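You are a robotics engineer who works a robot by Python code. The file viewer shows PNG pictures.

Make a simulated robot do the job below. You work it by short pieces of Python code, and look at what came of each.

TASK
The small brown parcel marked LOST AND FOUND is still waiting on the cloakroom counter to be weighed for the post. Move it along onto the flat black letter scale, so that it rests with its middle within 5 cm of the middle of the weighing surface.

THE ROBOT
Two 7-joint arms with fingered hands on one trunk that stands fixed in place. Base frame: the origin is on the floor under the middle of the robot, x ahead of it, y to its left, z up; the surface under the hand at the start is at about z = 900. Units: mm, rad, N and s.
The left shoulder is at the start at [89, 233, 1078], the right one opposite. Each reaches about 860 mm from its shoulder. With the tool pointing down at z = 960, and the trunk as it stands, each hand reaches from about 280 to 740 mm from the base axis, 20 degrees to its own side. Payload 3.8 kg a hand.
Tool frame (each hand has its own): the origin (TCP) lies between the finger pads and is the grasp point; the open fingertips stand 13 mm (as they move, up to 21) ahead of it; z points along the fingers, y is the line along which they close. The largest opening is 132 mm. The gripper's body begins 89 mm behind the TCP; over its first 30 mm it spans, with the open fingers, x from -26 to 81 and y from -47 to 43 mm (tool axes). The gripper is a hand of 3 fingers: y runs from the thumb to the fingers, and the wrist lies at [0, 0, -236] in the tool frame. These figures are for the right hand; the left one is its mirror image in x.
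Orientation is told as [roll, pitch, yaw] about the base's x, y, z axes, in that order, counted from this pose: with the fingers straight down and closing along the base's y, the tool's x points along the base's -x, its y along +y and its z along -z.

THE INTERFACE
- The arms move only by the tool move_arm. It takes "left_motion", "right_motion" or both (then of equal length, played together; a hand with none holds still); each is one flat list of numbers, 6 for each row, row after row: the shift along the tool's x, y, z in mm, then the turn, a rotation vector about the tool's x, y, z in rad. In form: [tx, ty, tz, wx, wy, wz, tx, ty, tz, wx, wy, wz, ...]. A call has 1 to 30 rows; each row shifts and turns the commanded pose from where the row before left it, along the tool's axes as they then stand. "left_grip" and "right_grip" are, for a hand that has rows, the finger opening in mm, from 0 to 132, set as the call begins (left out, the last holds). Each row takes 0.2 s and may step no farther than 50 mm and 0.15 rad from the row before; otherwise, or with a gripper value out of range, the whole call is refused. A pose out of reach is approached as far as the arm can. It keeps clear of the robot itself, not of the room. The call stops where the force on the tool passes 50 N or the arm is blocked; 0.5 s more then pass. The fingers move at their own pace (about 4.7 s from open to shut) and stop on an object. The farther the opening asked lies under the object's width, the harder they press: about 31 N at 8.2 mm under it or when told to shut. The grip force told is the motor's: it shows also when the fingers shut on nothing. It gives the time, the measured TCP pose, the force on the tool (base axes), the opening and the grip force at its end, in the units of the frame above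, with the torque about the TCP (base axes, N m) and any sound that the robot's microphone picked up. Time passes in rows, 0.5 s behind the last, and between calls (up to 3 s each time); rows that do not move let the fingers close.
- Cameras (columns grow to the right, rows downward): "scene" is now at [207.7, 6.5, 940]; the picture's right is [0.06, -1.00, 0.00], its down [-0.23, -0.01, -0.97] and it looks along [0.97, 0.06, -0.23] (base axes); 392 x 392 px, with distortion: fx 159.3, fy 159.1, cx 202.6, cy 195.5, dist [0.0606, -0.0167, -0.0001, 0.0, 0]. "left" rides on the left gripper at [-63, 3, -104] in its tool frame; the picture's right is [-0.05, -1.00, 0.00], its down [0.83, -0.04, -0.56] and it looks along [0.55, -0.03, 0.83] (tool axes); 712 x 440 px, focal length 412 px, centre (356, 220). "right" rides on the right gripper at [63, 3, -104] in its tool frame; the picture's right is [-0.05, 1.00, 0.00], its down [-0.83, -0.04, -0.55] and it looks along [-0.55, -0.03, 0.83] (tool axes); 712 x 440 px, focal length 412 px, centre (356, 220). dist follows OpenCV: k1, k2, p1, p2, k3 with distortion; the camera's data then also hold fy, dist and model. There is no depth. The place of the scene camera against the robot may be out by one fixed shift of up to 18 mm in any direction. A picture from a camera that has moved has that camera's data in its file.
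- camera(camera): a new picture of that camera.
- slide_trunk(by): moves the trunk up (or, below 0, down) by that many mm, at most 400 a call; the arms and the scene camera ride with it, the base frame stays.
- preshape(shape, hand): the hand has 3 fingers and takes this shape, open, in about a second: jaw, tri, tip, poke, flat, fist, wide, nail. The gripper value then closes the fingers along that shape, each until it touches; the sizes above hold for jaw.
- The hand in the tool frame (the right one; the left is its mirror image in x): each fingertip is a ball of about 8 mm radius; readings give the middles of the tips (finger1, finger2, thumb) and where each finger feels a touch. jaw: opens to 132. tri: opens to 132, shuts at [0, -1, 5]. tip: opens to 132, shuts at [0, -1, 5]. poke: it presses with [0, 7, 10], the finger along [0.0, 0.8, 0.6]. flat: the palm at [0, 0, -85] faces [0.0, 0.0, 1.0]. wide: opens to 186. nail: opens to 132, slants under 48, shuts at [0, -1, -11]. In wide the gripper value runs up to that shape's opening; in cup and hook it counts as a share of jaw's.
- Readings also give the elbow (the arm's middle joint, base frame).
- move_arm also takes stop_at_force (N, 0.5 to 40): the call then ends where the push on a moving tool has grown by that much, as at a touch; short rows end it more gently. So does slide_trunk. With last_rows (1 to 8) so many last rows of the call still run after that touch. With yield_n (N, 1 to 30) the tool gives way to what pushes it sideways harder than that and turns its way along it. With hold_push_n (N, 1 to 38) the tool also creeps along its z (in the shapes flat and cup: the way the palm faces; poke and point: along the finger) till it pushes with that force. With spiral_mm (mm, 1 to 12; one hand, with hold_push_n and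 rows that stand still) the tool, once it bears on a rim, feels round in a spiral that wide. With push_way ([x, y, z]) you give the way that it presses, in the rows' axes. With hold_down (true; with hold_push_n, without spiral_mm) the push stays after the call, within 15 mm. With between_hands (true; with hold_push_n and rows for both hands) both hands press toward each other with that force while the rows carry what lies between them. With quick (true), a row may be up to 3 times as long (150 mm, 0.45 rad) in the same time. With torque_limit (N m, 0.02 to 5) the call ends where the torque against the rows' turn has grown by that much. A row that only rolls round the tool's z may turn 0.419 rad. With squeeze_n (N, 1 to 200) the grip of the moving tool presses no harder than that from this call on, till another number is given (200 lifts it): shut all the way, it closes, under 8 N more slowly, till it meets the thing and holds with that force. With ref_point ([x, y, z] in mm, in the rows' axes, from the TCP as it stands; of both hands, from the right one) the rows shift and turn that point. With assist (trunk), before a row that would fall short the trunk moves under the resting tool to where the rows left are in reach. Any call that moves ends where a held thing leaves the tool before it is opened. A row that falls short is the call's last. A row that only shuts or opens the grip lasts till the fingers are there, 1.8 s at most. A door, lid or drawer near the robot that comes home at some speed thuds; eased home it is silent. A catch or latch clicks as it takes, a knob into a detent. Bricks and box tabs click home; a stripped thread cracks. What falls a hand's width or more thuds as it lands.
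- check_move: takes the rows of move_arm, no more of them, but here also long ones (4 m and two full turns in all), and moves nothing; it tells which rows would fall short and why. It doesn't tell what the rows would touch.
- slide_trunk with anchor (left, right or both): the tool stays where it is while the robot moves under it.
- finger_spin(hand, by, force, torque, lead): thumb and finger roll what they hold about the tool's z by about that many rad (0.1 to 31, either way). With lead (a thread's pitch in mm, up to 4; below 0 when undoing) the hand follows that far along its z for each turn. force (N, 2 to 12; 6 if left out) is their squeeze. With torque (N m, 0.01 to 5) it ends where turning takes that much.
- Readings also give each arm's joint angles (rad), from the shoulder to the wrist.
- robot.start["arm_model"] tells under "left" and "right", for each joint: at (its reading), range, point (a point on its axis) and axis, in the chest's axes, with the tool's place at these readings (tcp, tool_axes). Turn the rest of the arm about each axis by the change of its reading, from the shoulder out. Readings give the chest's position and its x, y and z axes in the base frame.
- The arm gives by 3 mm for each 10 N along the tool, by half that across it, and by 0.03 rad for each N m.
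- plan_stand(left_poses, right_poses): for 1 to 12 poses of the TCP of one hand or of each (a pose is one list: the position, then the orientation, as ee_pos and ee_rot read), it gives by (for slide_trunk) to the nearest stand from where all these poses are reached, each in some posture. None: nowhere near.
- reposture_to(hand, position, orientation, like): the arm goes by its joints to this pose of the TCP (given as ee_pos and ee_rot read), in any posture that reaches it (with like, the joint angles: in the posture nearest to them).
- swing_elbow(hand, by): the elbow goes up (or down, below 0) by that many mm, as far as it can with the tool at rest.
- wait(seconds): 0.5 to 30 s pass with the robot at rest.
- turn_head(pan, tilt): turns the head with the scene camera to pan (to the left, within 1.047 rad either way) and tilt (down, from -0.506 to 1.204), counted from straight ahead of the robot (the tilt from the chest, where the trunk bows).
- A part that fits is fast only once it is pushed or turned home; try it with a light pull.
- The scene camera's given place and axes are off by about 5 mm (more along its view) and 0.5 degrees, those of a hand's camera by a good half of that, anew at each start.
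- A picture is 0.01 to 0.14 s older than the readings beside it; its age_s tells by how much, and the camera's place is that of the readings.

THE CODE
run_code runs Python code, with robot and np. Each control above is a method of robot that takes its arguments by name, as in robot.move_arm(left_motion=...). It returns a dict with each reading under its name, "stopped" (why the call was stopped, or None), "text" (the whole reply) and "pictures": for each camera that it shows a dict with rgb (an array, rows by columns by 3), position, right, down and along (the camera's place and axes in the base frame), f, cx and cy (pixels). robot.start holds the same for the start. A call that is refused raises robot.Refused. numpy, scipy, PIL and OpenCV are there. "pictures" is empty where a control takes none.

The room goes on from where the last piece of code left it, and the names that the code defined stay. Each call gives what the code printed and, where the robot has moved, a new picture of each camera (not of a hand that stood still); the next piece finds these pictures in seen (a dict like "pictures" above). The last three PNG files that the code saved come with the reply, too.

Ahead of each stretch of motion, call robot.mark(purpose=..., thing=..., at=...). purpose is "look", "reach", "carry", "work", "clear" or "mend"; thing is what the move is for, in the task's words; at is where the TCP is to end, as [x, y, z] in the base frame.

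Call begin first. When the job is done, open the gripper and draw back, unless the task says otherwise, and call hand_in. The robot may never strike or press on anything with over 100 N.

Request:
begin()

```text
The code runs in /workdir/runs/start0.
t: 0.0
left_ee_pos: [540.1, 278.1, 1103.5]
left_ee_rot: [0.0, -0.002, -0.002]
left_contact_force: [-1.3, 0.6, 1.2]
left_ft_torque: [-0.01, 0.0, -0.02]
left_gripper_width: 131.9
left_finger_force: 0.0
left_shape: jaw
left_fingertips: [[-12.4, 73.4, 4.2], [11.4, 74.4, 5.6], [0.1, -74.8, 3.8]]
left_joint angles: [2.34, 1.26, -1.25, 1.335, -1.269, 2.011, -0.887]
left_elbow: [319.4, 425.5, 1202.4]
right_ee_pos: [527.1, -178.0, 1104.3]
right_ee_rot: [0.002, -0.002, -0.002]
right_contact_force: [0.1, -0.5, 1.0]
right_ft_torque: [0.02, 0.0, -0.01]
right_gripper_width: 131.8
right_finger_force: 0.1
right_shape: jaw
right_fingertips: [[12.1, 74.3, 4.2], [-11.7, 74.1, 5.1], [0.2, -75.3, 2.7]]
right_joint angles: [2.33, 1.079, -1.15, 1.395, -1.248, 2.011, 2.517]
right_elbow: [351.8, -378.0, 1204.6]
trunk travel left (down, up): [-366.0, 116.0]
chest position: [44.2, 0.6, 1064.8]
chest axes: [[0.8857, -0.0004, -0.4643], [0.0004, 1.0, 0.0], [0.4643, -0.0002, 0.8857]]
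head pan, tilt: [0.058, 0.23]
at 0 s; pictures: scene, right, left
```

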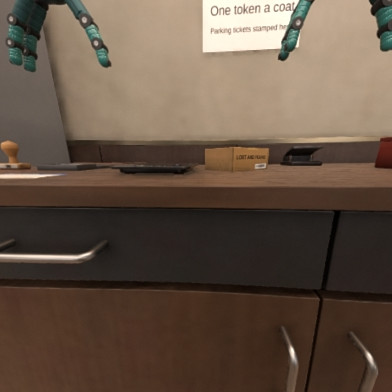

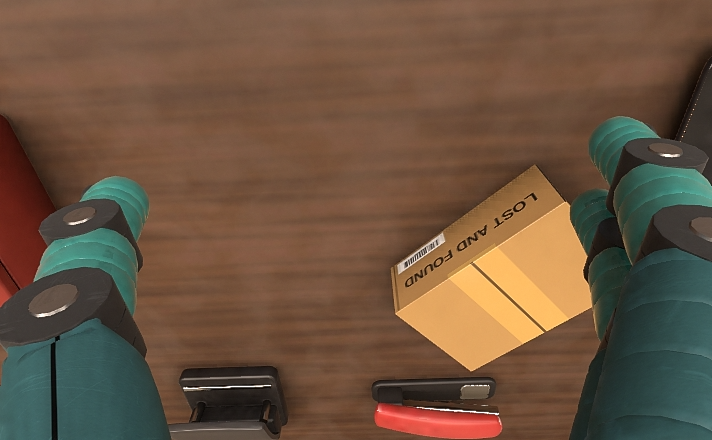

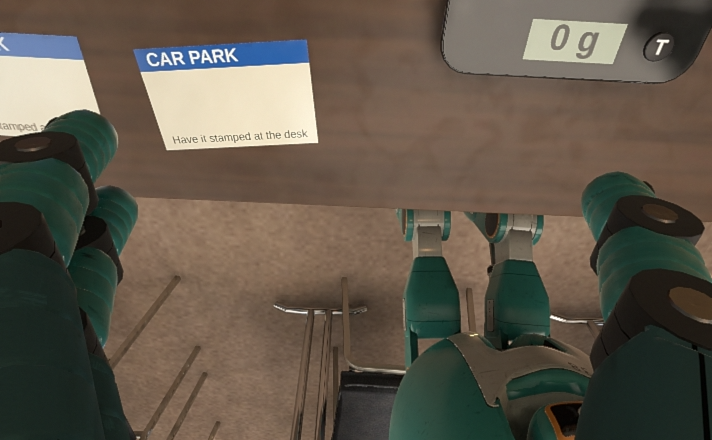

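```python
from PIL import Image
import cv2
S=robot.start
print(S.keys())
for k,p in S['pictures'].items():
    print(k,{a:(np.round(b,4).tolist() if not isinstance(b,str) else b) for a,b in p.items() if a!='rgb'})
print(S['arm_model'])
P0=S['pictures']
Image.fromarray(P0['scene']['rgb']).crop((0,110,392,220)).resize((1568,440),Image.LANCZOS).save('a.png')
Image.fromarray(P0['right']['rgb']).crop((360,130,640,400)).resize((1120,1080),Image.LANCZOS).save('b.png')
Image.fromarray(P0['left']['rgb']).crop((400,0,712,200)).resize((1248,800),Image.LANCZOS).save('c.png')
```

```text
dict_keys(['stopped', 'text', 't', 'left_ee_pos', 'left_ee_rot', 'left_contact_force', 'left_ft_torque', 'left_gripper_width', 'left_finger_force', 'left_shape', 'left_fingertips', 'left_joint angles', 'left_elbow', 'right_ee_pos', 'right_ee_rot', 'right_contact_force', 'right_ft_torque', 'right_gripper_width', 'right_finger_force', 'right_shape', 'right_fingertips', 'right_joint angles', 'right_elbow', 'trunk travel left (down, up)', 'chest position', 'chest axes', 'head pan, tilt', 'pictures', 'arm_model'])
scene {'position': [207.7, 6.5, 940.0], 'right': [0.0574, -0.9983, 0.0], 'down': [-0.2273, -0.0131, -0.9737], 'along': [0.9721, 0.0559, -0.2277], 'f': 159.3, 'cx': 202.6, 'cy': 195.5, 'fy': 159.1, 'dist': [0.0606, -0.0167, -0.0001, 0.0, 0.0], 'model': 'radial', 'age_s': 0.024}
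right {'position': [464.9, -176.7, 1206.8], 'right': [0.0531, 0.9986, -0.0006], 'down': [0.8301, -0.0439, 0.5558], 'along': [0.5551, -0.03, -0.8313], 'f': 412.0, 'cx': 356.0, 'cy': 220.0, 'age_s': 0.042}
left {'position': [602.6, 280.4, 1205.8], 'right': [0.0518, -0.9986, 0.0015], 'down': [-0.8309, -0.0423, 0.5548], 'along': [-0.554, -0.03, -0.832], 'f': 412.0, 'cx': 356.0, 'cy': 220.0, 'age_s': 0.042}
{'left': {'at': [2.34118, 1.26083, -1.24913, 1.33588, -1.26798, 2.00992, -0.88733], 'range': [[-1.15192, 2.96706], [-0.40143, 2.56563], [-2.56563, 2.56563], [0.03491, 2.51327], [-2.86234, 2.86234], [-2.00713, 2.00713], [-3.00197, 3.00197]], 'point': [[20.0, 173.9, 0.0], [34.6, 232.7, 33.1], [74.4, 297.0, 93.3], [177.2, 425.1, 251.0], [227.1, 395.0, 331.9], [312.9, 279.4, 474.1], [338.5, 279.4, 425.4]], 'axis': [[0.0, -0.9553, -0.2955], [-0.6963, -0.2121, 0.6857], [-0.4111, -0.6652, -0.6233], [0.8467, -0.0252, -0.5316], [-0.4243, 0.5709, -0.7028], [0.559, 0.7758, 0.2927], [-0.4644, 0.0005, 0.8856]], 'slides': [False, False, False, False, False, False, False], 'tcp': [422.7, 279.3, 264.8], 'tool_axes': [[-0.8856, -0.0006, -0.4644], [-0.0003, 1.0, -0.0007], [0.4644, -0.0005, -0.8856]]}, 'right': {'at': [2.33054, 1.07879, -1.15035, 1.39469, -1.24704, 2.00992, 2.51642], 'range': [[-1.15192, 2.96706], [-0.40143, 2.56563], [-2.56563, 2.56563], [0.03491, 2.51327], [-2.86234, 2.86234], [-2.00713, 2.00713], [-3.00197, 3.00197]], 'point': [[20.0, -173.9, 0.0], [34.8, -232.7, 32.9], [84.7, -283.6, 98.3], [206.6, -377.6, 266.0], [246.5, -327.4, 342.4], [301.4, -178.9, 468.4], [327.0, -178.9, 419.8]], 'axis': [[0.0, -0.9553, 0.2955], [0.6888, -0.2142, -0.6926], [0.516, -0.5261, 0.6759], [-0.8366, -0.1403, 0.5295], [0.2713, 0.7337, 0.623], [-0.7173, 0.5857, -0.3774], [0.4656, -0.0001, -0.885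]], 'slides': [False, False, False, False, False, False, False], 'tcp': [411.4, -178.9, 259.3], 'tool_axes': [[-0.885, 0.0005, -0.4656], [0.0005, 1.0, 0.0001], [0.4656, -0.0001, -0.885]]}}
at 0 s; pictures: a.png, b.png, c.png
```

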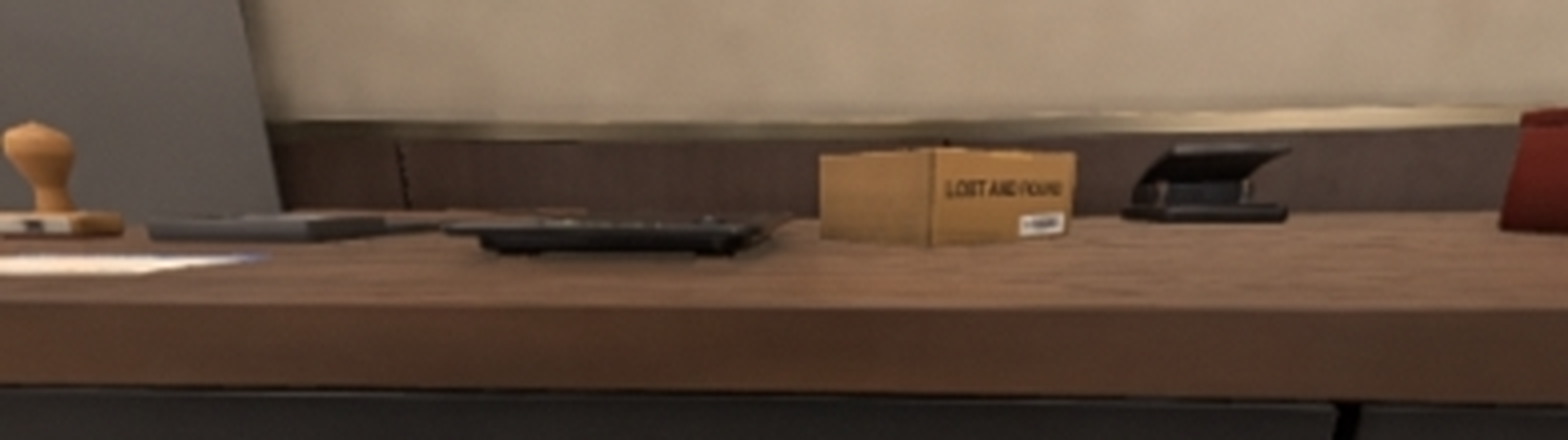

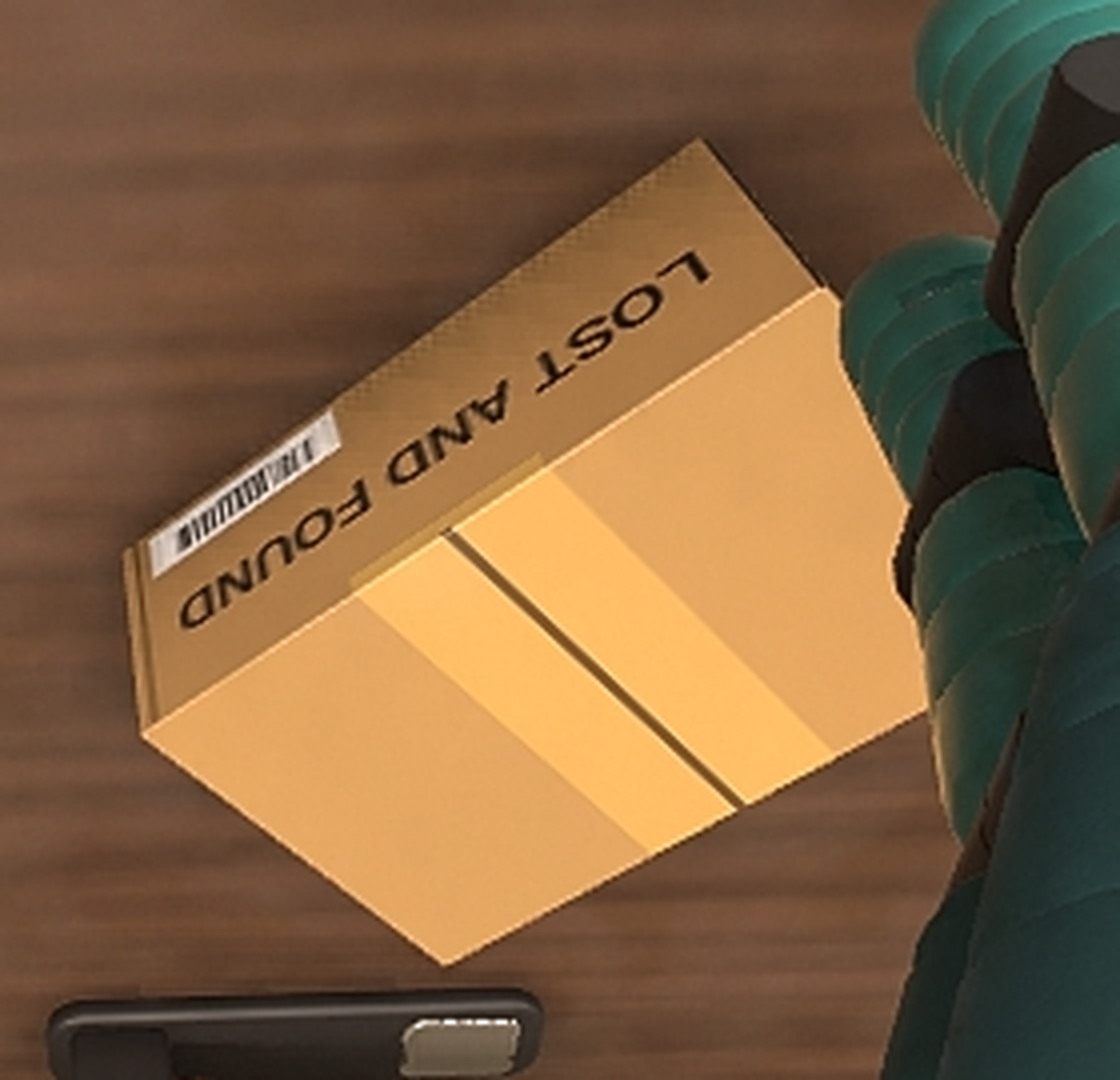

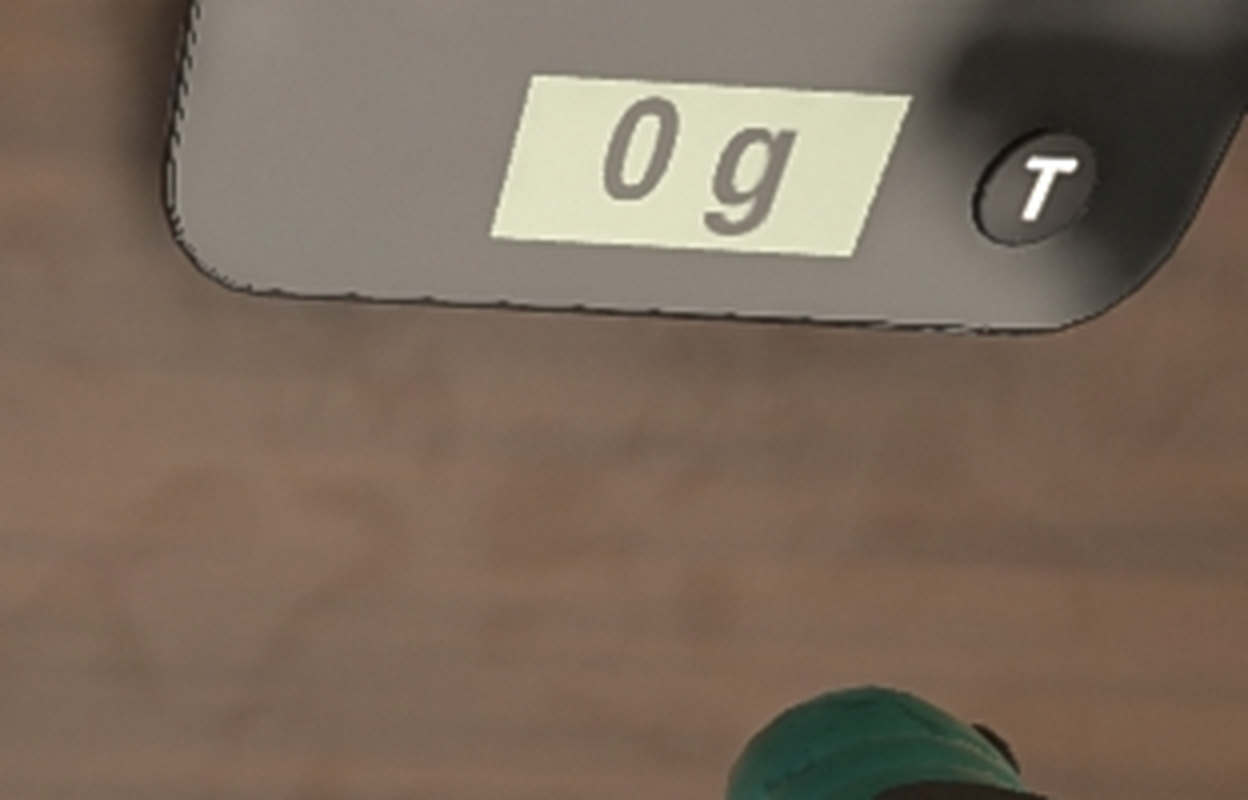

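```python
def ray(p,u,v):
    if 'dist' in p:
        K=np.array([[p['f'],0,p['cx']],[0,p['fy'],p['cy']],[0,0,1]])
        x,y=cv2.undistortPoints(np.array([[[u,v]]],float),K,np.array(p['dist']))[0,0]
    else:
        x,y=(u-p['cx'])/p['f'],(v-p['cy'])/p['f']
    d=np.array(p['along'])+x*np.array(p['right'])+y*np.array(p['down'])
    return np.array(p['position'],float),d/np.linalg.norm(d)
def onz(p,u,v,z):
    o,d=ray(p,u,v); return o+d*(z-o[2])/d[2]
def proj(p,X):
    d=np.array(X,float)-np.array(p['position'])
    c=np.array([d@np.array(p['right']),d@np.array(p['down']),d@np.array(p['along'])])
    x,y=c[:2]/c[2]
    if 'dist' in p:
        k1,k2,p1,p2,k3=p['dist'];r2=x*x+y*y
        s=1+k1*r2+k2*r2*r2
        x,y=x*s+2*p1*x*y,y*s+p1*(r2+2*y*y)
    return np.array([p['cx']+p['f']*x,p['cy']+p.get('fy',p['f'])*y])
def tri(*rs):
    A=np.zeros((3,3));b=np.zeros(3)
    for o,d in rs:
        M=np.eye(3)-np.outer(d,d);A+=M;b+=M@o
    X=np.linalg.solve(A,b)
    return X,[np.linalg.norm(np.cross(X-o,d)) for o,d in rs]
np.set_printoptions(precision=1,suppress=True)
R,L,Sc=P0['right'],P0['left'],P0['scene']
print('B1',onz(R,535,164.5,900),'B2',onz(R,391,268,900))
for z in (945,950,955,960):
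    T=[onz(R,*q,z) for q in [(566.5,202),(395.5,314),(471.5,371.5)]]
    print(z,T,np.linalg.norm(T[0]-T[1]),np.linalg.norm(T[2]-T[1]))
print(tri(ray(R,535,164.5),ray(Sc,932/4,110+246/4)))
print(tri(ray(R,566.5,202),ray(Sc,932/4,110+148/4)))
print(tri(ray(R,395.5,314),ray(Sc,1077/4,110+152/4)))
print(tri(ray(R,391,268),ray(Sc,1070/4,110+235/4)))
for z in (915,920):
  print('scale',z)
  for q in [(448,0),(441,45),(460,72),(660,83),(697,55),(712,28),(576,41),(659,47)]:
    print(q,onz(L,*q,z))
  for q in [(712,57),(680,135)]:
    print('R',q,onz(R,*q,z))
for q in [(442/4,110+228/4),(768/4,110+225/4),(790/4,110+214/4),(500/4,110+253/4),(715/4,110+255/4)]:
    o,d=ray(Sc,*q); print(q,[o+d*(x-o[0])/d[0] for x in (530,560,700,760)])
print('stapler',onz(R,375,385,900),onz(R,495,382,900),'punch',onz(R,180,372,900),onz(R,277,368,900))
```

```text
B1 [622.7 -38.  900. ] B2 [ 727.6 -156.8  900. ]
945 [array([631.9, -29.2, 945. ]), array([ 743.4, -156. ,  945. ]), array([830.3, -79.1, 945. ])] 168.84808708974234 116.01212161742494
950 [array([628.7, -32. , 950. ]), array([ 738.1, -156.4,  950. ]), array([823.3, -81. , 950. ])] 165.62333370758532 113.79645848493026
955 [array([625.5, -34.9, 955. ]), array([ 732.8, -156.8,  955. ]), array([816.3, -82.8, 955. ])] 162.3985803254283 111.58079535243539
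960 [array([622.3, -37.7, 960. ]), array([ 727.5, -157.2,  960. ]), array([809.4, -84.7, 960. ])] 159.1738269432713 109.36513221994065
(array([617.4, -44.5, 908.4]), [np.float64(2.460366199116712), np.float64(2.4603661991168044)])
(array([617.6, -42.8, 966.7]), [np.float64(1.2050123744585257), np.float64(1.205012374458396)])
(array([ 716.5, -159.9,  968.9]), [np.float64(2.179573962609555), np.float64(2.179573962609638)])
(array([ 718.2, -160.3,  908.6]), [np.float64(3.2798449858114513), np.float64(3.279844985811471)])
scale 915
(448, 0) [577.1 221.  915. ]
(441, 45) [550.7 221.  915. ]
(460, 72) [534.2 205.1 915. ]
(660, 83) [534.   64.8 915. ]
(697, 55) [553.3  48.5 915. ]
(712, 28) [570.   47.3 915. ]
(576, 41) [557.8 132.6 915. ]
(659, 47) [556.9  76.3 915. ]
R (712, 57) [540.5  59.2 915. ]
R (680, 135) [596.1  59.  915. ]
scale 920
(448, 0) [577.6 222.  920. ]
(441, 45) [551.6 222.  920. ]
(460, 72) [535.4 206.4 920. ]
(660, 83) [535.2  68.5 920. ]
(697, 55) [554.2  52.5 920. ]
(712, 28) [570.6  51.3 920. ]
(576, 41) [558.5 135.2 920. ]
(659, 47) [557.7  79.8 920. ]
R (712, 57) [539.2  55.2 920. ]
R (680, 135) [593.9  54.9 920. ]
(110.5, 167.0) [array([530. , 212. , 921.4]), array([560. , 231.1, 919.6]), array([700. , 320.3, 911.5]), array([760. , 358.6, 908.1])]
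(192.0, 166.25) [array([530. ,  46.3, 924.3]), array([560. ,  50. , 922.9]), array([700. ,  67.2, 916.1]), array([760. ,  74.6, 913.1])]
(197.5, 163.5) [array([530. ,  35.2, 929.7]), array([560. ,  37.9, 928.8]), array([700. ,  50.3, 924.3]), array([760. ,  55.7, 922.4])]
(125.0, 173.25) [array([530. , 183.9, 909.1]), array([560. , 200.4, 906.3]), array([700. , 277.5, 892.9]), array([760. , 310.6, 887.1])]
(178.75, 173.75) [array([530. ,  73.5, 909.2]), array([560. ,  79.7, 906.4]), array([700. , 108.9, 893. ]), array([760. , 121.3, 887.3])]
stapler [ 913.5 -177.5  900. ] [915.1 -31.7 900. ] punch [ 875.9 -408.4  900. ] [ 874.5 -292.   900. ]
at 0 s; pictures: none, as the robot has not moved
```

```python
from scipy.spatial.transform import Rotation as Rot, Slerp
R0=np.diag([-1.,1,-1])
def Rm(rpy): return Rot.from_euler('xyz',rpy).as_matrix()@R0
def rpy(M): return Rot.from_matrix(M@R0.T).as_euler('xyz')
def rows_from(poses):
    out=[]
    for (p,A),(q,B) in zip(poses[:-1],poses[1:]):
        out+=list(A.T@(np.array(q,float)-np.array(p,float)))+list(Rot.from_matrix(A.T@B).as_rotvec())
    return [float(x) for x in out]
yaw=-0.846
cur=(np.array(S['right_ee_pos']),Rm(S['right_ee_rot']))
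G=Rm([0,0,yaw])
poses=[cur,([716,-61,1000],G),([716,-61,930],G),([716,-61,980],G),([665,138,980],G),([665,138,950],G)]
print(robot.check_move(right_motion=rows_from(poses))['text'])
print(robot.plan_stand(right_poses=[[716,-61,1000,0,0,yaw],[716,-61,930,0,0,yaw],[665,138,950,0,0,yaw],[665,138,1020,0,0,yaw]])['text'])
print(robot.plan_stand(left_poses=[[716,-61,1000,0,0,yaw],[716,-61,930,0,0,yaw],[665,138,950,0,0,yaw],[665,138,1020,0,0,yaw]])['text'])
curL=(np.array(S['left_ee_pos']),Rm(S['left_ee_rot']))
print(robot.check_move(left_motion=rows_from([curL]+poses[1:]))['text'])
```

```text
right hand would fall short: row 1, 2, 3, 4, 5 (row 1: the arm is stretched; short by 65.0 mm and 0.227 rad; no clear posture reaches the last pose from here; it does with the tool turned by [0.349, -0.384, 0.0] rad about the base axes; with assist the robot looks for a place from which the rows are in reach)
right fingertips at the last pose, as now bent (base frame): [[713.0, 195.0, 943.0], [729.0, 177.0, 943.0], [609.0, 87.0, 945.0]]
by: None
by: None
left hand would fall short: row 1, 2, 3, 4 (row 1: the arm is stretched; short by 140.0 mm and 0.297 rad; another posture of the arm reaches the last pose; with assist the robot looks for a place from which the rows are in reach)
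left fingertips at the last pose, as now bent (base frame): [[729.0, 180.0, 944.0], [713.0, 198.0, 944.0], [610.0, 90.0, 946.0]]
at 0 s; pictures: scene
```

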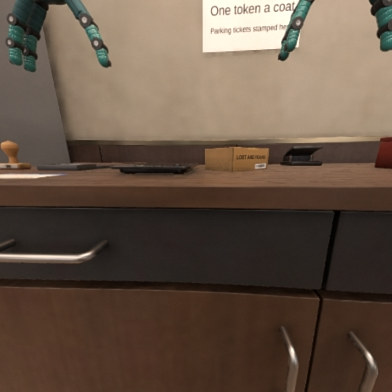

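```python
Image.fromarray(Sc['rgb']).crop((0,0,392,90)).resize((1960,450),Image.LANCZOS).save('a.png')
def Rt(yaw,t): return Rot.from_euler('z',yaw).as_matrix()@Rot.from_euler('y',-t).as_matrix()@R0
for td in (20,25,30,35,40,45):
    t=np.radians(td);G=Rt(yaw,t);H=Rt(0,t)
    poses=[curL,([690,-31,1020],G),([716,-61,935],G),([716,-61,985],G),([665,138,985],H),([665,138,955],H),([640,138,1050],H)]
    print(td,robot.check_move(left_motion=rows_from(poses))['text'].split('\n')[0])
# finger joints in tool frame from the right-hand picture
A=Rm(S['right_ee_rot']);p=np.array(S['right_ee_pos'])
for nm,q,x in [('thumb dip',(79,215),11),('thumb pip',(52,301),12),('f dip',(665,150),23),('f pip',(708,228),24)]:
    o,d=ray(R,*q);o=A.T@(o-p);d=A.T@d
    print(nm,o+d*(x-o[0])/d[0])
```

```text
20 left hand would fall short: row 3 (row 3: the arm is stretched; short by 50.0 mm and 0.0 rad; another posture of the arm reaches the last pose; with assist the robot looks for a place from which the rows are in reach)
25 every row is in reach
30 every row is in reach
35 every row is in reach
40 every row is in reach
45 every row is in reach
thumb dip [ 11.  -68.9 -18.7]
thumb pip [ 12.  -55.7 -49.5]
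f dip [ 23.   64.2 -22.3]
f pip [ 24.   52.3 -51.6]
at 0 s; pictures: scene, a.png
```

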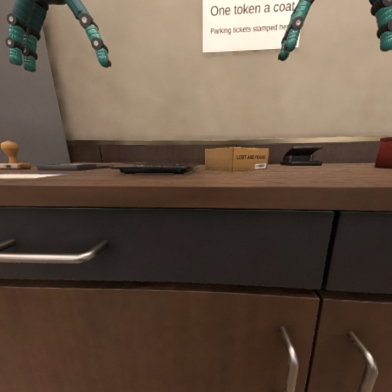

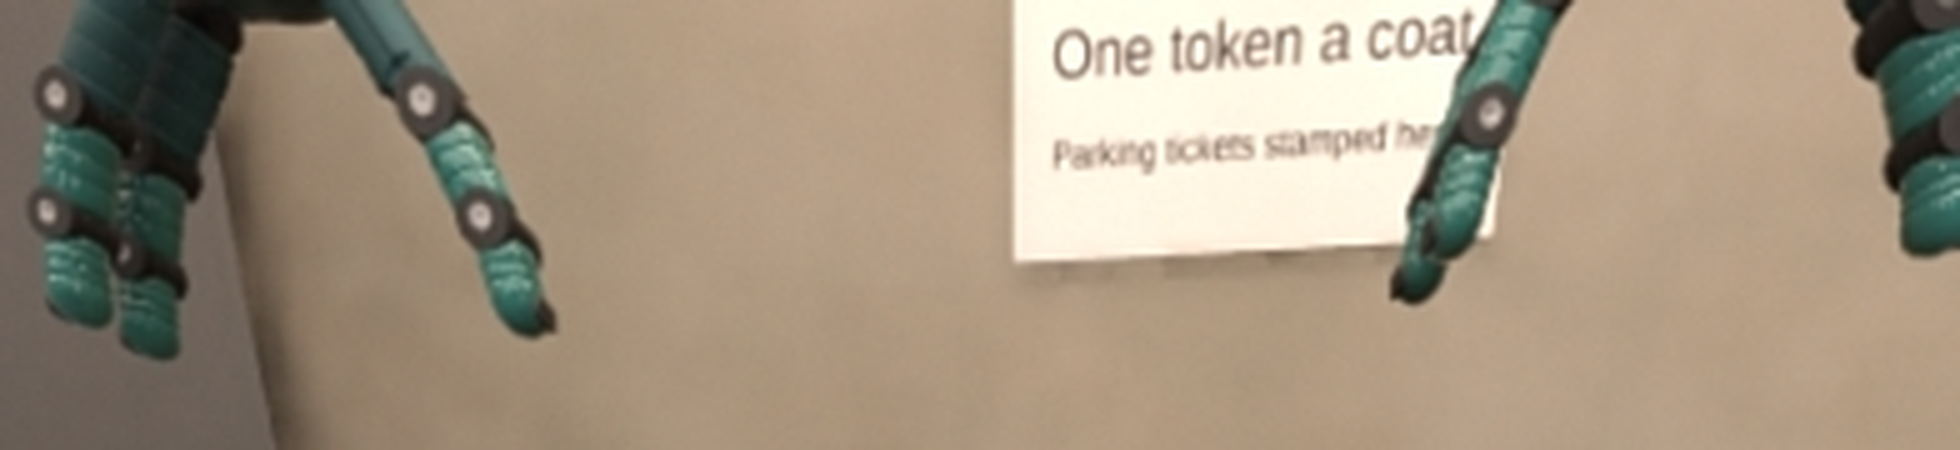

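```python
t=np.radians(27)
def camL(p,A):
    A0,p0=curL[1],curL[0]
    c=dict(f=412,cx=356,cy=220)
    c['position']=np.array(p)+A@A0.T@(np.array(L['position'])-p0)
    for k in('right','down','along'): c[k]=A@A0.T@np.array(L[k])
    return c
pts={'sFL':(535,222,920),'sFR':(535,55,920),'sBL':(760,222,920),'sBR':(760,55,920),'T1':(622,-38,960),'T2':(727,-157,960),'T3':(809,-85,960),'T4':(704,35,960)}
for p,y in [((650,110,1095),-.5),((665,70,1085),-.65),((680,30,1070),-.75),((700,-43,1010),yaw)]:
    c=camL(p,Rt(y,t));print(p,{k:proj(c,v).round().tolist() for k,v in pts.items()})
    print(robot.check_move(left_motion=rows_from([curL,(p,Rt(y,t))]))['text'].split('\n')[0])
```

```text
(650, 110, 1095) {'sFL': [282.0, 387.0], 'sFR': [483.0, 291.0], 'sBL': [132.0, 112.0], 'sBR': [350.0, 2.0], 'T1': [585.0, 121.0], 'T2': [707.0, -138.0], 'T3': [538.0, -225.0], 'T4': [422.0, 49.0]}
every row is in reach
(665, 70, 1085) {'sFL': [279.0, 446.0], 'sFR': [468.0, 321.0], 'sBL': [85.0, 196.0], 'sBR': [285.0, 53.0], 'T1': [540.0, 143.0], 'T2': [625.0, -141.0], 'T3': [434.0, -200.0], 'T4': [360.0, 97.0]}
every row is in reach
(680, 30, 1070) {'sFL': [275.0, 514.0], 'sFR': [456.0, 369.0], 'sBL': [47.0, 282.0], 'sBR': [237.0, 115.0], 'T1': [508.0, 188.0], 'T2': [565.0, -116.0], 'T3': [357.0, -154.0], 'T4': [314.0, 160.0]}
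every row is in reach
(700, -43, 1010) {'sFL': [238.0, 706.0], 'sFR': [438.0, 518.0], 'sBL': [-75.0, 466.0], 'sBR': [131.0, 246.0], 'T1': [472.0, 328.0], 'T2': [506.0, -67.0], 'T3': [221.0, -87.0], 'T4': [215.0, 320.0]}
every row is in reach
at 0 s; pictures: scene
```

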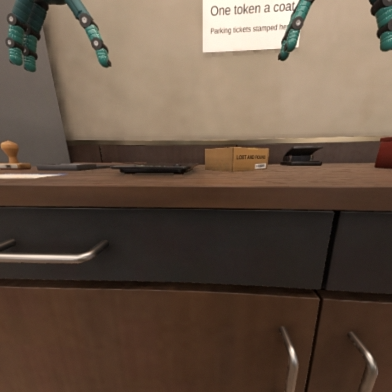

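```python
def path(keys,step=28,rstep=0.09,nmin=2):
    # smooth path through key poses (p,R), eased at both ends
    from scipy.interpolate import PchipInterpolator
    Ps=np.array([k[0] for k in keys],float);Rs=Rot.from_matrix([k[1] for k in keys])
    c=[0]
    for i in range(len(keys)-1):
        c.append(c[-1]+max(np.linalg.norm(Ps[i+1]-Ps[i])/step,(Rs[i].inv()*Rs[i+1]).magnitude()/rstep,1e-3))
    n=max(nmin,int(np.ceil(c[-1]*1.2)))
    u=np.linspace(0,1,n+1);s=np.clip((0.4*u+0.6*(3*u**2-2*u**3))*c[-1],0,c[-1])
    f=PchipInterpolator(c,Ps);g=Slerp(c,Rs)
    return [(f(x),g(x).as_matrix()) for x in s]
cmd=curL
def show(r):
    print('stopped',r['stopped'])
    print('\n'.join(l for l in r['text'].split('\n') if not l.startswith(('right_','chest','head'))))
tgt=(np.array([655,75,1075.]),Rt(-0.62,t))
rows=rows_from(path([cmd,tgt]))
ck=robot.check_move(left_motion=rows)['text'];print(len(rows)//6,ck)
if ck.startswith('every'):
    robot.mark(purpose='reach',thing='small brown parcel marked LOST AND FOUND',at=[714,-59,946])
    r=robot.move_arm(left_motion=rows,left_grip=132);cmd=tgt;show(r)
```

```text
11 every row is in reach
left fingertips at the last pose, as now bent (base frame): [[709.0, 129.0, 1075.0], [692.0, 141.0, 1065.0], [614.0, 14.0, 1071.0]]
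stopped None
t: 2.7
left_ee_pos: [657.6, 75.0, 1073.4]
left_ee_rot: [-0.003, -0.473, -0.615]
left_contact_force: [0.9, 0.8, 0.0]
left_ft_torque: [0.0, -0.02, -0.02]
left_gripper_width: 131.9
left_finger_force: 0.1
left_shape: jaw
left_fingertips: [[-12.4, 73.4, 4.2], [11.4, 74.4, 5.6], [0.1, -74.8, 3.8]]
left_joint angles: [2.313, 0.955, -1.285, 1.29, -1.412, 1.407, -1.292]
left_elbow: [372.5, 345.0, 1191.2]
left joints allow a turn about the tool's z of: [1.571, -4.363]
trunk travel left (down, up): [-366.0, 116.0]
at 3 s; pictures: scene, left
```

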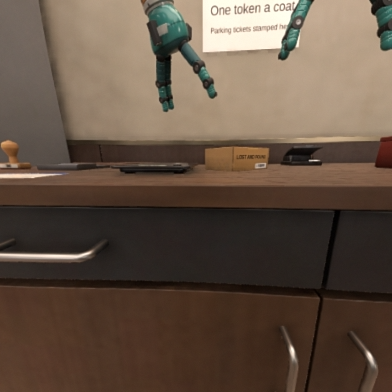

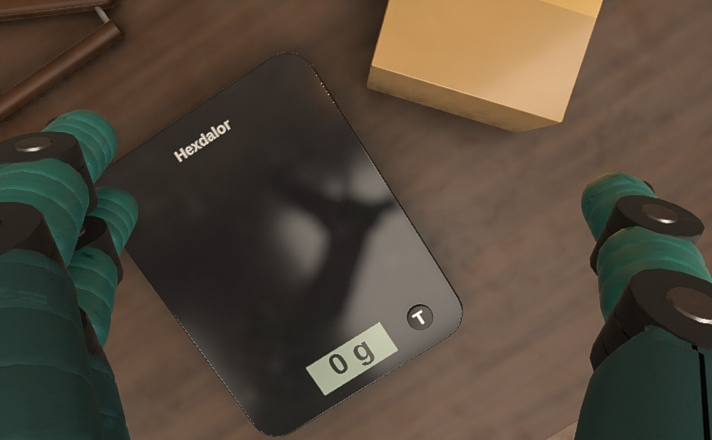

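```python
L1=seen['left'];Sc1=seen['scene']
Image.fromarray(L1['rgb']).crop((350,0,630,150)).resize((1400,750),Image.LANCZOS).save('a.png')
print('button',tri(ray(L,659,47),ray(L1,420,317)))
for a,b in [((533,18.5),(306,368)),((628,24),(381,322)),((613,64),(399,349)),((522.5,59),(325,395.5))]:
    print('disp',tri(ray(L,*a),ray(L1,*b)))
print('T1',tri(ray(R,566.5,202),ray(L1,562.5,122.5)))
print('B1',tri(ray(R,535,164.5),ray(L1,516,132)))
for z in (916,920):
    print(z,[onz(L1,*q,z) for q in [(120,158),(272,56),(315,68),(458,297),(450,337),(290,432),(250,420),(128,251)]])
print('top',[onz(L1,*q,960) for q in [(562.5,122.5),(371,66),(388,0),(603,0)]])
print('bot',[onz(L1,*q,900) for q in [(516,132),(367,88)]])
```

```text
button (array([556.9,  83.1, 926.1]), [np.float64(1.8643434937833143), np.float64(1.8643434937833543)])
disp (array([568.6, 167.8, 924.5]), [np.float64(2.0880373682077003), np.float64(2.0880373682077593)])
disp (array([568.4, 107.4, 924.5]), [np.float64(2.3799041288269476), np.float64(2.379904128827074)])
disp (array([544.8, 107.2, 924.2]), [np.float64(1.9006657359195496), np.float64(1.9006657359196921)])
disp (array([544.8, 167.7, 924.7]), [np.float64(2.007577793632817), np.float64(2.0075777936329913)])
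T1 (array([620.8, -41.8, 965.3]), [np.float64(2.1169539961628634), np.float64(2.1169539961626023)])
B1 (array([621.8, -41.4, 905.2]), [np.float64(1.966184888659623), np.float64(1.9661848886595514)])
916 [array([751.9, 192.1, 916. ]), array([752.2,  71.7, 916. ]), array([731.2,  52.4, 916. ]), array([548.6,  53. , 916. ]), array([526.7,  72.8, 916. ]), array([529.3, 206.7, 916. ]), array([552.8, 225.3, 916. ]), array([698.8, 224.6, 916. ])]
920 [array([750.6, 190.3, 920. ]), array([751. ,  71.7, 920. ]), array([730.2,  52.7, 920. ]), array([550.3,  53.2, 920. ]), array([528.7,  72.8, 920. ]), array([531.3, 204.7, 920. ]), array([554.4, 223.1, 920. ]), array([698.4, 222.4, 920. ])]
top [array([621.4, -45.9, 960. ]), array([705.1,  29. , 960. ]), array([729.2,   2.8, 960. ]), array([666.7, -96.9, 960. ])]
bot [array([622.5, -44.8, 900. ]), array([704.6,  28.2, 900. ])]
at 3 s; pictures: a.png
```

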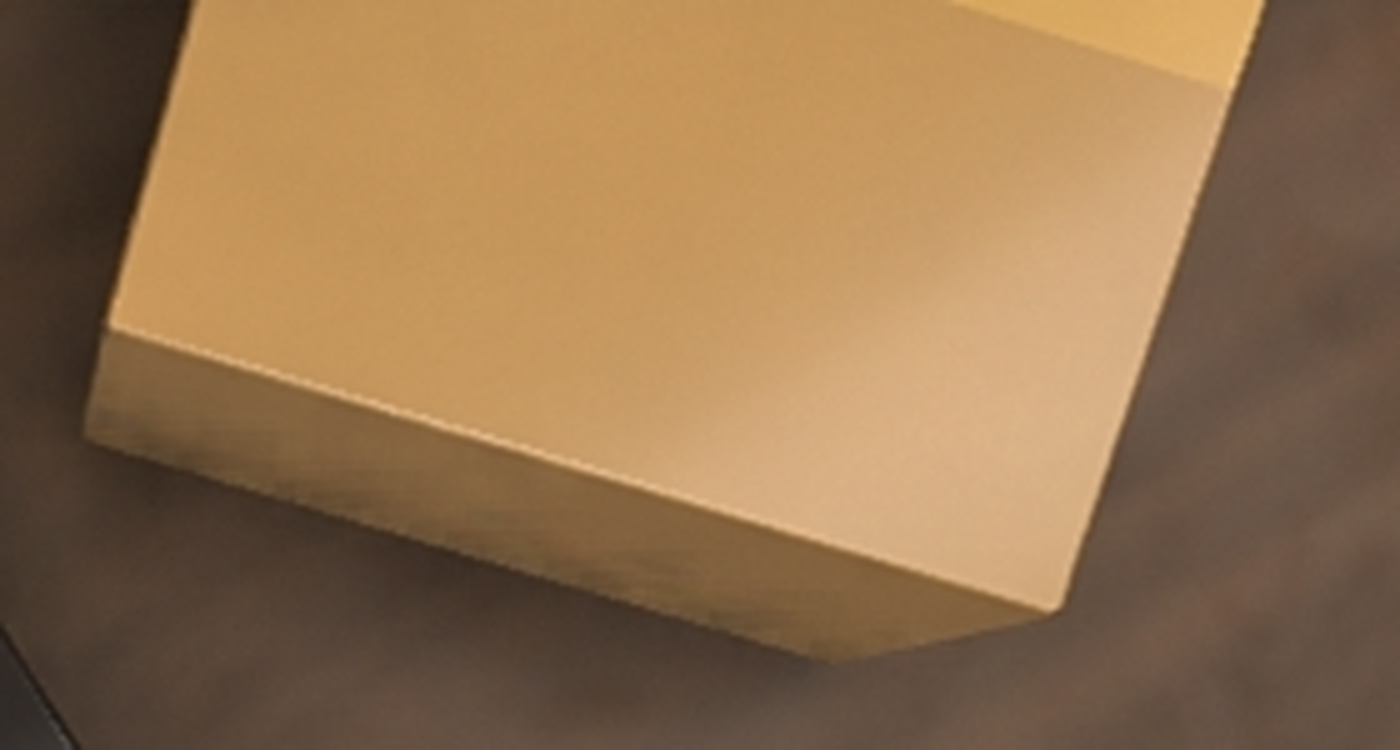

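```python
G=Rt(yaw,t)
gp=np.array([712.5,-63.5,948.])
pre=gp-52*G[:,2]
rows=rows_from(path([cmd,(np.array([686,-22,1028.]),Rt(yaw+0.03,t)),(pre,G)],step=25))
ck=robot.check_move(left_motion=rows)['text'];print(len(rows)//6,ck)
if ck.startswith('every'):
    r=robot.move_arm(left_motion=rows);cmd=(pre,G);show(r);print(pre)
```

```text
8 every row is in reach
left fingertips at the last pose, as now bent (base frame): [[762.0, -5.0, 995.0], [748.0, 11.0, 984.0], [643.0, -96.0, 990.0]]
stopped None
t: 4.8
left_ee_pos: [698.0, -44.5, 995.3]
left_ee_rot: [-0.003, -0.467, -0.839]
left_contact_force: [0.1, 0.3, 1.2]
left_ft_torque: [0.01, 0.02, 0.01]
left_gripper_width: 131.9
left_finger_force: 0.1
left_shape: jaw
left_fingertips: [[-12.4, 73.4, 4.2], [11.4, 74.4, 5.6], [0.1, -74.8, 3.8]]
left_joint angles: [2.231, 0.564, -1.286, 0.874, -1.433, 1.29, -1.593]
left_elbow: [401.5, 226.8, 1146.4]
left joints allow a turn about the tool's z of: [1.396, -4.712]
trunk travel left (down, up): [-366.0, 116.0]
[696.8 -45.8 994.3]
at 5 s; pictures: scene, left
```

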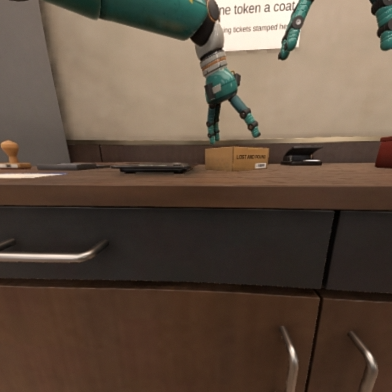

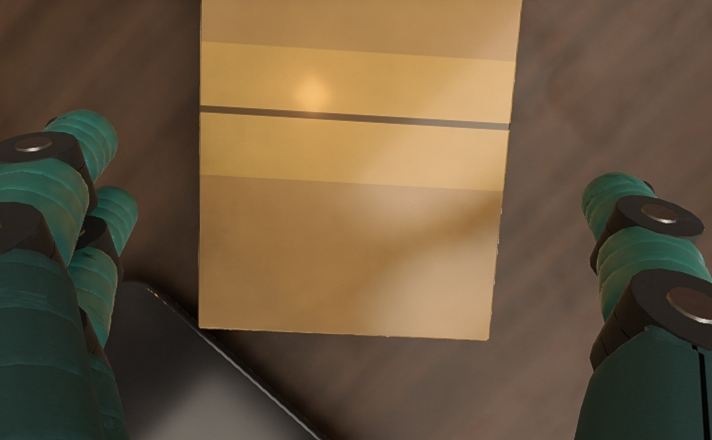

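```python
L2=seen['left']
print('T1',tri(ray(L2,489,340),ray(L1,562.5,122.5)))
print('T4',tri(ray(L2,199,327.5),ray(L1,371.5,65.5)))
A=Rm(r['left_ee_rot']);p=np.array(r['left_ee_pos'])
for z in (958,961,964):
    q=[onz(L2,*u,z) for u in [(489,340),(199,327.5),(510,126.5),(200.5,108.5),(522,0),(201.5,0)]]
    print(z,q,'w',np.linalg.norm(q[2]-q[3]),'mid',(q[2]+q[3])/2)
    print('  tool',[A.T@(x-p) for x in q])
for f in r['left_fingertips']: print(proj(L2,p+A@np.array(f)))
```

```text
T1 (array([622.8, -42.5, 966.5]), [np.float64(0.17482628990042506), np.float64(0.17482628990053534)])
T4 (array([704. ,  29.6, 965.6]), [np.float64(0.2703285336135893), np.float64(0.27032853361354986)])
958 [array([618.1, -42. , 958. ]), array([703.6,  33.6, 958. ]), array([ 673.3, -104.4,  958. ]), array([758.8, -28.5, 958. ]), array([ 703. , -137.7,  958. ]), array([783.6, -56.6, 958. ])] w 114.28843787190178 mid [716.1 -66.4 958. ]
  tool [array([ 66.1, -57.7,   8.6]), array([65.3, 56.4,  8.7]), array([ -8.2, -58.2,  46.1]), array([-8.9, 56.1, 46.1]), array([-48.1, -58.4,  66.2]), array([-42.3,  55.8,  62.9])]
961 [array([619.8, -42.1, 961. ]), array([703.6,  32. , 961. ]), array([ 673.9, -103.3,  961. ]), array([757.8, -28.9, 961. ]), array([ 703.1, -136. ,  961. ]), array([782.1, -56.4, 961. ])] w 112.08067667669441 mid [715.9 -66.1 961. ]
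  tool [array([ 63.7, -56.6,   6.5]), array([62.9, 55.3,  6.5]), array([ -9.3, -57.1,  43.3]), array([-9.9, 55. , 43.2]), array([-48.4, -57.2,  63. ]), array([-42.7,  54.8,  59.8])]
964 [array([621.5, -42.3, 964. ]), array([703.7,  30.4, 964. ]), array([ 674.6, -102.3,  964. ]), array([756.8, -29.4, 964. ]), array([ 703.1, -134.3,  964. ]), array([780.6, -56.3, 964. ])] w 109.87291548148694 mid [715.7 -65.8 964. ]
  tool [array([ 61.2, -55.4,   4.4]), array([60.4, 54.3,  4.4]), array([-10.3, -55.9,  40.4]), array([-10.9,  54. ,  40.4]), array([-48.7, -56. ,  59.8]), array([-43.1,  53.7,  56.6])]
[ 86.3 143.1]
[109.3 213.1]
[600.8 207.7]
at 5 s; pictures: none, as the robot has not moved
```

```python
gp=np.array([713,-65,950.])
robot.mark(purpose='reach',thing='small brown parcel marked LOST AND FOUND',at=gp.tolist())
r=robot.move_arm(left_motion=rows_from(path([cmd,(gp,G)],step=12)),stop_at_force=6);show(r)
if r['stopped'] is None:
    cmd=(gp,G)
    r=robot.move_arm(left_motion=[0]*6*2,left_grip=95,squeeze_n=22);show(r)
```

```text
stopped None
t: 7.2
left_ee_pos: [714.7, -62.9, 949.8]
left_ee_rot: [-0.003, -0.467, -0.839]
left_contact_force: [0.7, -0.9, -0.3]
left_ft_torque: [0.0, -0.01, -0.03]
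left_gripper_width: 131.9
left_finger_force: 0.1
left_shape: jaw
left_fingertips: [[-12.4, 73.4, 4.2], [11.4, 74.4, 5.6], [0.1, -74.8, 3.8]]
left_joint angles: [2.185, 0.454, -1.3, 0.726, -1.45, 1.229, -1.656]
left_elbow: [407.2, 198.1, 1121.1]
left joints allow a turn about the tool's z of: [1.222, -4.712]
trunk travel left (down, up): [-366.0, 116.0]
stopped None
t: 8.6
left_ee_pos: [714.6, -64.8, 950.5]
left_ee_rot: [-0.001, -0.468, -0.837]
left_contact_force: [1.7, 1.0, 0.9]
left_mean force: [0.46, 0.69, 0.56]
left_ft_torque: [0.02, -0.01, 0.04]
left_gripper_width: 107.6
left_finger_force: 22.4
left_shape: jaw
left_fingertips: [[-11.8, 59.9, 5.7], [12.1, 60.4, 6.2], [0.6, -61.0, 5.9]]
left_touch: [[-10.9, 54.9, 6.0], [12.3, 55.4, 5.5], [-0.6, -55.4, 1.9]]
left_joint angles: [2.185, 0.454, -1.3, 0.728, -1.45, 1.229, -1.656]
left_elbow: [407.2, 198.1, 1121.1]
left joints allow a turn about the tool's z of: [1.222, -4.712]
trunk travel left (down, up): [-366.0, 116.0]
at 9 s; pictures: scene, left
```

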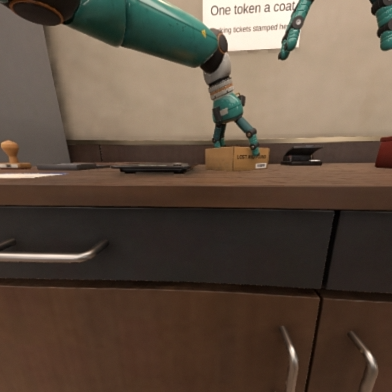

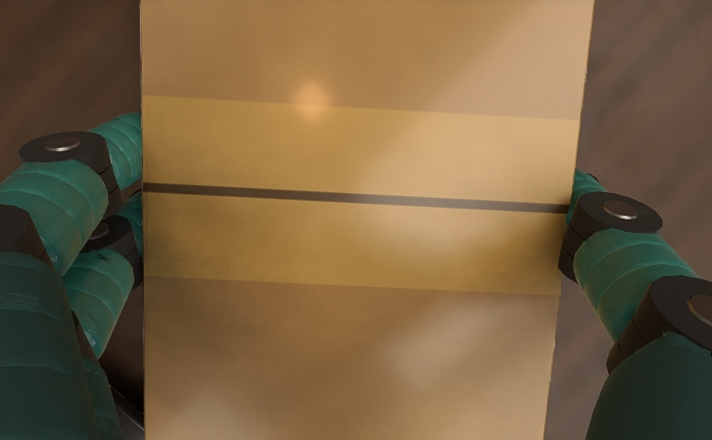

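```python
L3=seen['left']
H=Rt(0,t)
up=np.array([706,-55,995.]);over=np.array([651,137,985.])
rows1=rows_from(path([cmd,(up,G)],step=14))
rows2=rows_from(path([(up,G),(np.array([680,35,1008.]),Rt(yaw*0.55,t)),(np.array([655,125,1000.]),Rt(yaw*0.05,t)),(over,H)],step=22,rstep=0.08))
ck=robot.check_move(left_motion=rows1+rows2)['text'];print(len(rows1)//6,len(rows2)//6,ck)
if ck.startswith('every'):
    robot.mark(purpose='carry',thing='small brown parcel marked LOST AND FOUND',at=[651,137,969])
    r=robot.move_arm(left_motion=rows1);show(r);cmd=(up,G)
    im=r['pictures'].get('left') or robot.camera(camera='left')['pictures']['left']
    def seam(p): return 120+int(np.argmin(p['rgb'][120:290,340:380].mean((1,2))))
    print('seam',seam(L3),seam(im))
    if r['stopped'] is None and r['left_finger_force']>15 and abs(seam(L3)-seam(im))<12:
        r=robot.move_arm(left_motion=rows2);show(r);cmd=(over,H)
```

```text
4 14 every row is in reach
left fingertips at the last pose, as now bent (base frame): [[665.0, 198.0, 985.0], [643.0, 198.0, 974.0], [654.0, 77.0, 980.0]]
stopped None
t: 9.7
left_ee_pos: [707.6, -53.1, 994.8]
left_ee_rot: [-0.002, -0.469, -0.838]
left_contact_force: [0.2, 0.9, -4.3]
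left_ft_torque: [-0.02, 0.0, -0.02]
left_gripper_width: 106.6
left_finger_force: 21.9
left_shape: jaw
left_fingertips: [[-11.8, 59.9, 5.7], [12.1, 60.4, 6.2], [0.2, -62.6, 4.6]]
left_touch: [[-11.3, 54.7, 5.7], [11.7, 55.1, 6.3], [-0.1, -55.4, 0.7]]
left_joint angles: [2.244, 0.499, -1.279, 0.756, -1.429, 1.3, -1.648]
left_elbow: [406.0, 204.5, 1147.6]
left joints allow a turn about the tool's z of: [1.222, -4.712]
trunk travel left (down, up): [-366.0, 116.0]
seam 196 196
stopped None
t: 12.8
left_ee_pos: [650.5, 139.2, 984.2]
left_ee_rot: [-0.001, -0.468, 0.002]
left_contact_force: [0.2, -0.5, -3.8]
left_ft_torque: [-0.03, -0.03, 0.02]
left_gripper_width: 106.5
left_finger_force: 22.7
left_shape: jaw
left_fingertips: [[-11.8, 59.9, 5.7], [12.1, 60.4, 6.2], [0.2, -62.6, 4.6]]
left_touch: [[-11.0, 55.2, 5.5], [11.7, 55.2, 5.9], [0.9, -54.8, 1.1]]
left_joint angles: [2.239, 1.052, -1.436, 1.576, -1.672, 1.37, -0.522]
left_elbow: [363.3, 375.0, 1172.7]
left joints allow a turn about the tool's z of: [2.443, -3.491]
trunk travel left (down, up): [-366.0, 116.0]
at 13 s; pictures: scene, left
```

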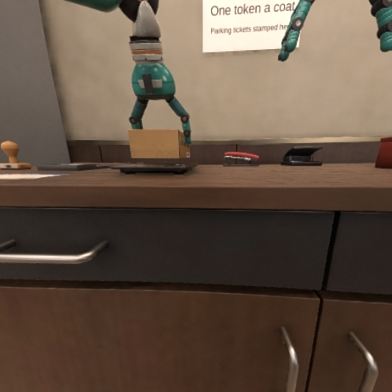

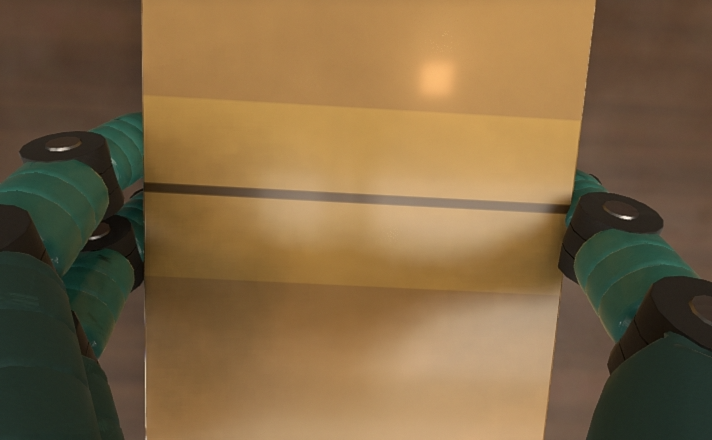

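```python
zs=[985,981,977,974,972,970,968,966,964,962,960]
ps=[(np.array([651,137-min(i,2)*0.7,z]),H) for i,z in enumerate(zs)]
r=robot.move_arm(left_motion=rows_from(ps),stop_at_force=4);show(r)
```

```text
stopped stopped in row 8 (left hand): the force on the tool changed by as much as was asked; the commanded pose now lies on the row's line, as far along as the tool got
t: 14.9
left_ee_pos: [652.0, 136.4, 968.2]
left_ee_rot: [0.001, -0.468, 0.0]
left_contact_force: [0.5, -0.1, -2.8]
left_ft_torque: [-0.01, 0.03, -0.02]
left_gripper_width: 106.6
left_finger_force: 22.0
left_shape: jaw
left_fingertips: [[-11.8, 59.9, 5.7], [12.1, 60.4, 6.2], [0.2, -62.6, 4.6]]
left_touch: [[-10.3, 55.0, 6.1], [12.4, 55.0, 6.4], [-0.1, -54.9, 1.4]]
left_joint angles: [2.211, 1.047, -1.443, 1.588, -1.695, 1.349, -0.506]
left_elbow: [364.8, 377.2, 1166.0]
left joints allow a turn about the tool's z of: [2.443, -3.491]
trunk travel left (down, up): [-366.0, 115.0]
stopped in row 8 (left hand): the force on the tool changed by as much as was asked; the commanded pose now lies on the row's line, as far along as the tool got
at 15 s; pictures: scene, left
```

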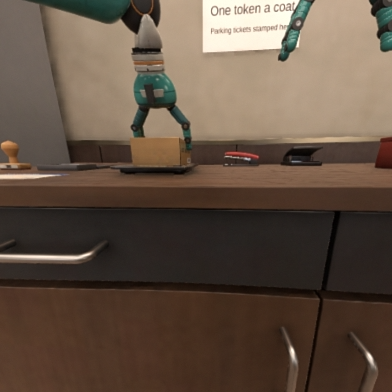

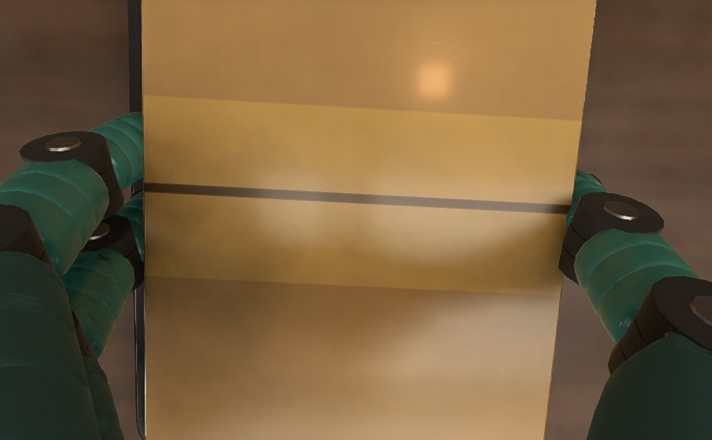

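```python
p=np.array([651,135.6,967.5]);end=p-115*H[:,2]
robot.mark(purpose='clear',thing='small brown parcel marked LOST AND FOUND',at=end.tolist())
d=(H.T@np.array([0,0,-1.0])).tolist()
r=robot.move_arm(left_motion=d+[0,0,0]+[0]*6*3,left_grip=132);show(r)
if r['left_gripper_width']>128:
    r=robot.move_arm(left_motion=rows_from(path([(p,H),(end,H)],step=20)));show(r)
```

```text
stopped None
t: 16.0
left_ee_pos: [652.0, 136.6, 966.3]
left_ee_rot: [-0.001, -0.468, 0.002]
left_contact_force: [0.2, -0.1, -0.2]
left_mean force: [-0.01, 0.21, 0.14]
left_ft_torque: [0.01, 0.0, 0.0]
left_gripper_width: 132.0
left_finger_force: 0.0
left_shape: jaw
left_fingertips: [[-12.4, 74.4, 6.1], [11.8, 74.0, 5.6], [-0.1, -74.4, 5.2]]
left_joint angles: [2.21, 1.047, -1.443, 1.59, -1.696, 1.347, -0.504]
left_elbow: [368.1, 376.3, 1160.4]
left joints allow a turn about the tool's z of: [2.443, -3.491]
trunk travel left (down, up): [-366.0, 115.0]
stopped None
t: 17.9
left_ee_pos: [598.5, 137.6, 1071.3]
left_ee_rot: [-0.001, -0.468, 0.002]
left_contact_force: [-0.1, 0.3, 0.6]
left_ft_torque: [0.03, -0.01, 0.02]
left_gripper_width: 132.0
left_finger_force: 0.1
left_shape: jaw
left_fingertips: [[-12.4, 74.4, 6.1], [12.6, 74.9, 5.4], [0.8, -75.9, 4.9]]
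left_joint angles: [2.37, 1.119, -1.344, 1.667, -1.562, 1.553, -0.489]
left_elbow: [342.9, 387.3, 1210.5]
left joints allow a turn about the tool's z of: [2.443, -3.491]
trunk travel left (down, up): [-366.0, 115.0]
at 18 s; pictures: scene, left
```

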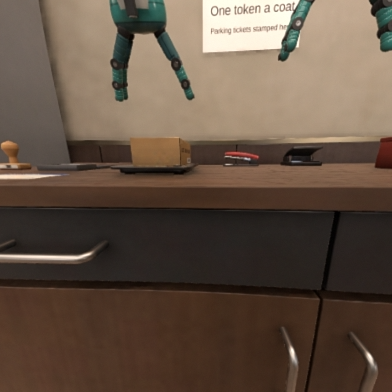

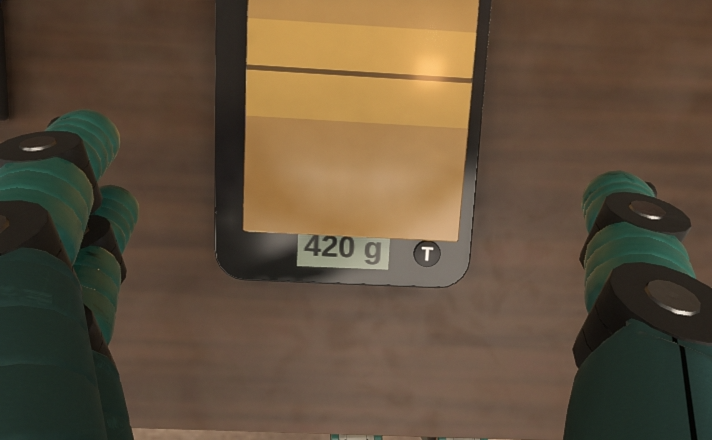

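```python
L4=seen['left']
q=[onz(L4,*u,982) for u in [(246,67),(472,80.5),(243,231),(458,241)]]
m=(q[0]+q[1])/2
print(q,m,np.linalg.norm(m[:2]-[641,137]))
print('scale',[onz(L4,*u,923) for u in [(215,200),(474,200),(340,284),(427,253)]])
```

```text
[array([653.9, 190.1, 982. ]), array([653.4,  79.5, 982. ]), array([573.6, 190.4, 982. ]), array([573.2,  80.2, 982. ])] [653.7 134.8 982. ] 12.878866494022672
scale [array([583.5, 223. , 923. ]), array([591.2,  55. , 923. ]), array([531.2, 140.1, 923. ]), array([554.6,  83.4, 923. ])]
at 18 s; pictures: none, as the robot has not moved
```

Request:
hand_in()

```text
Handed in.
```

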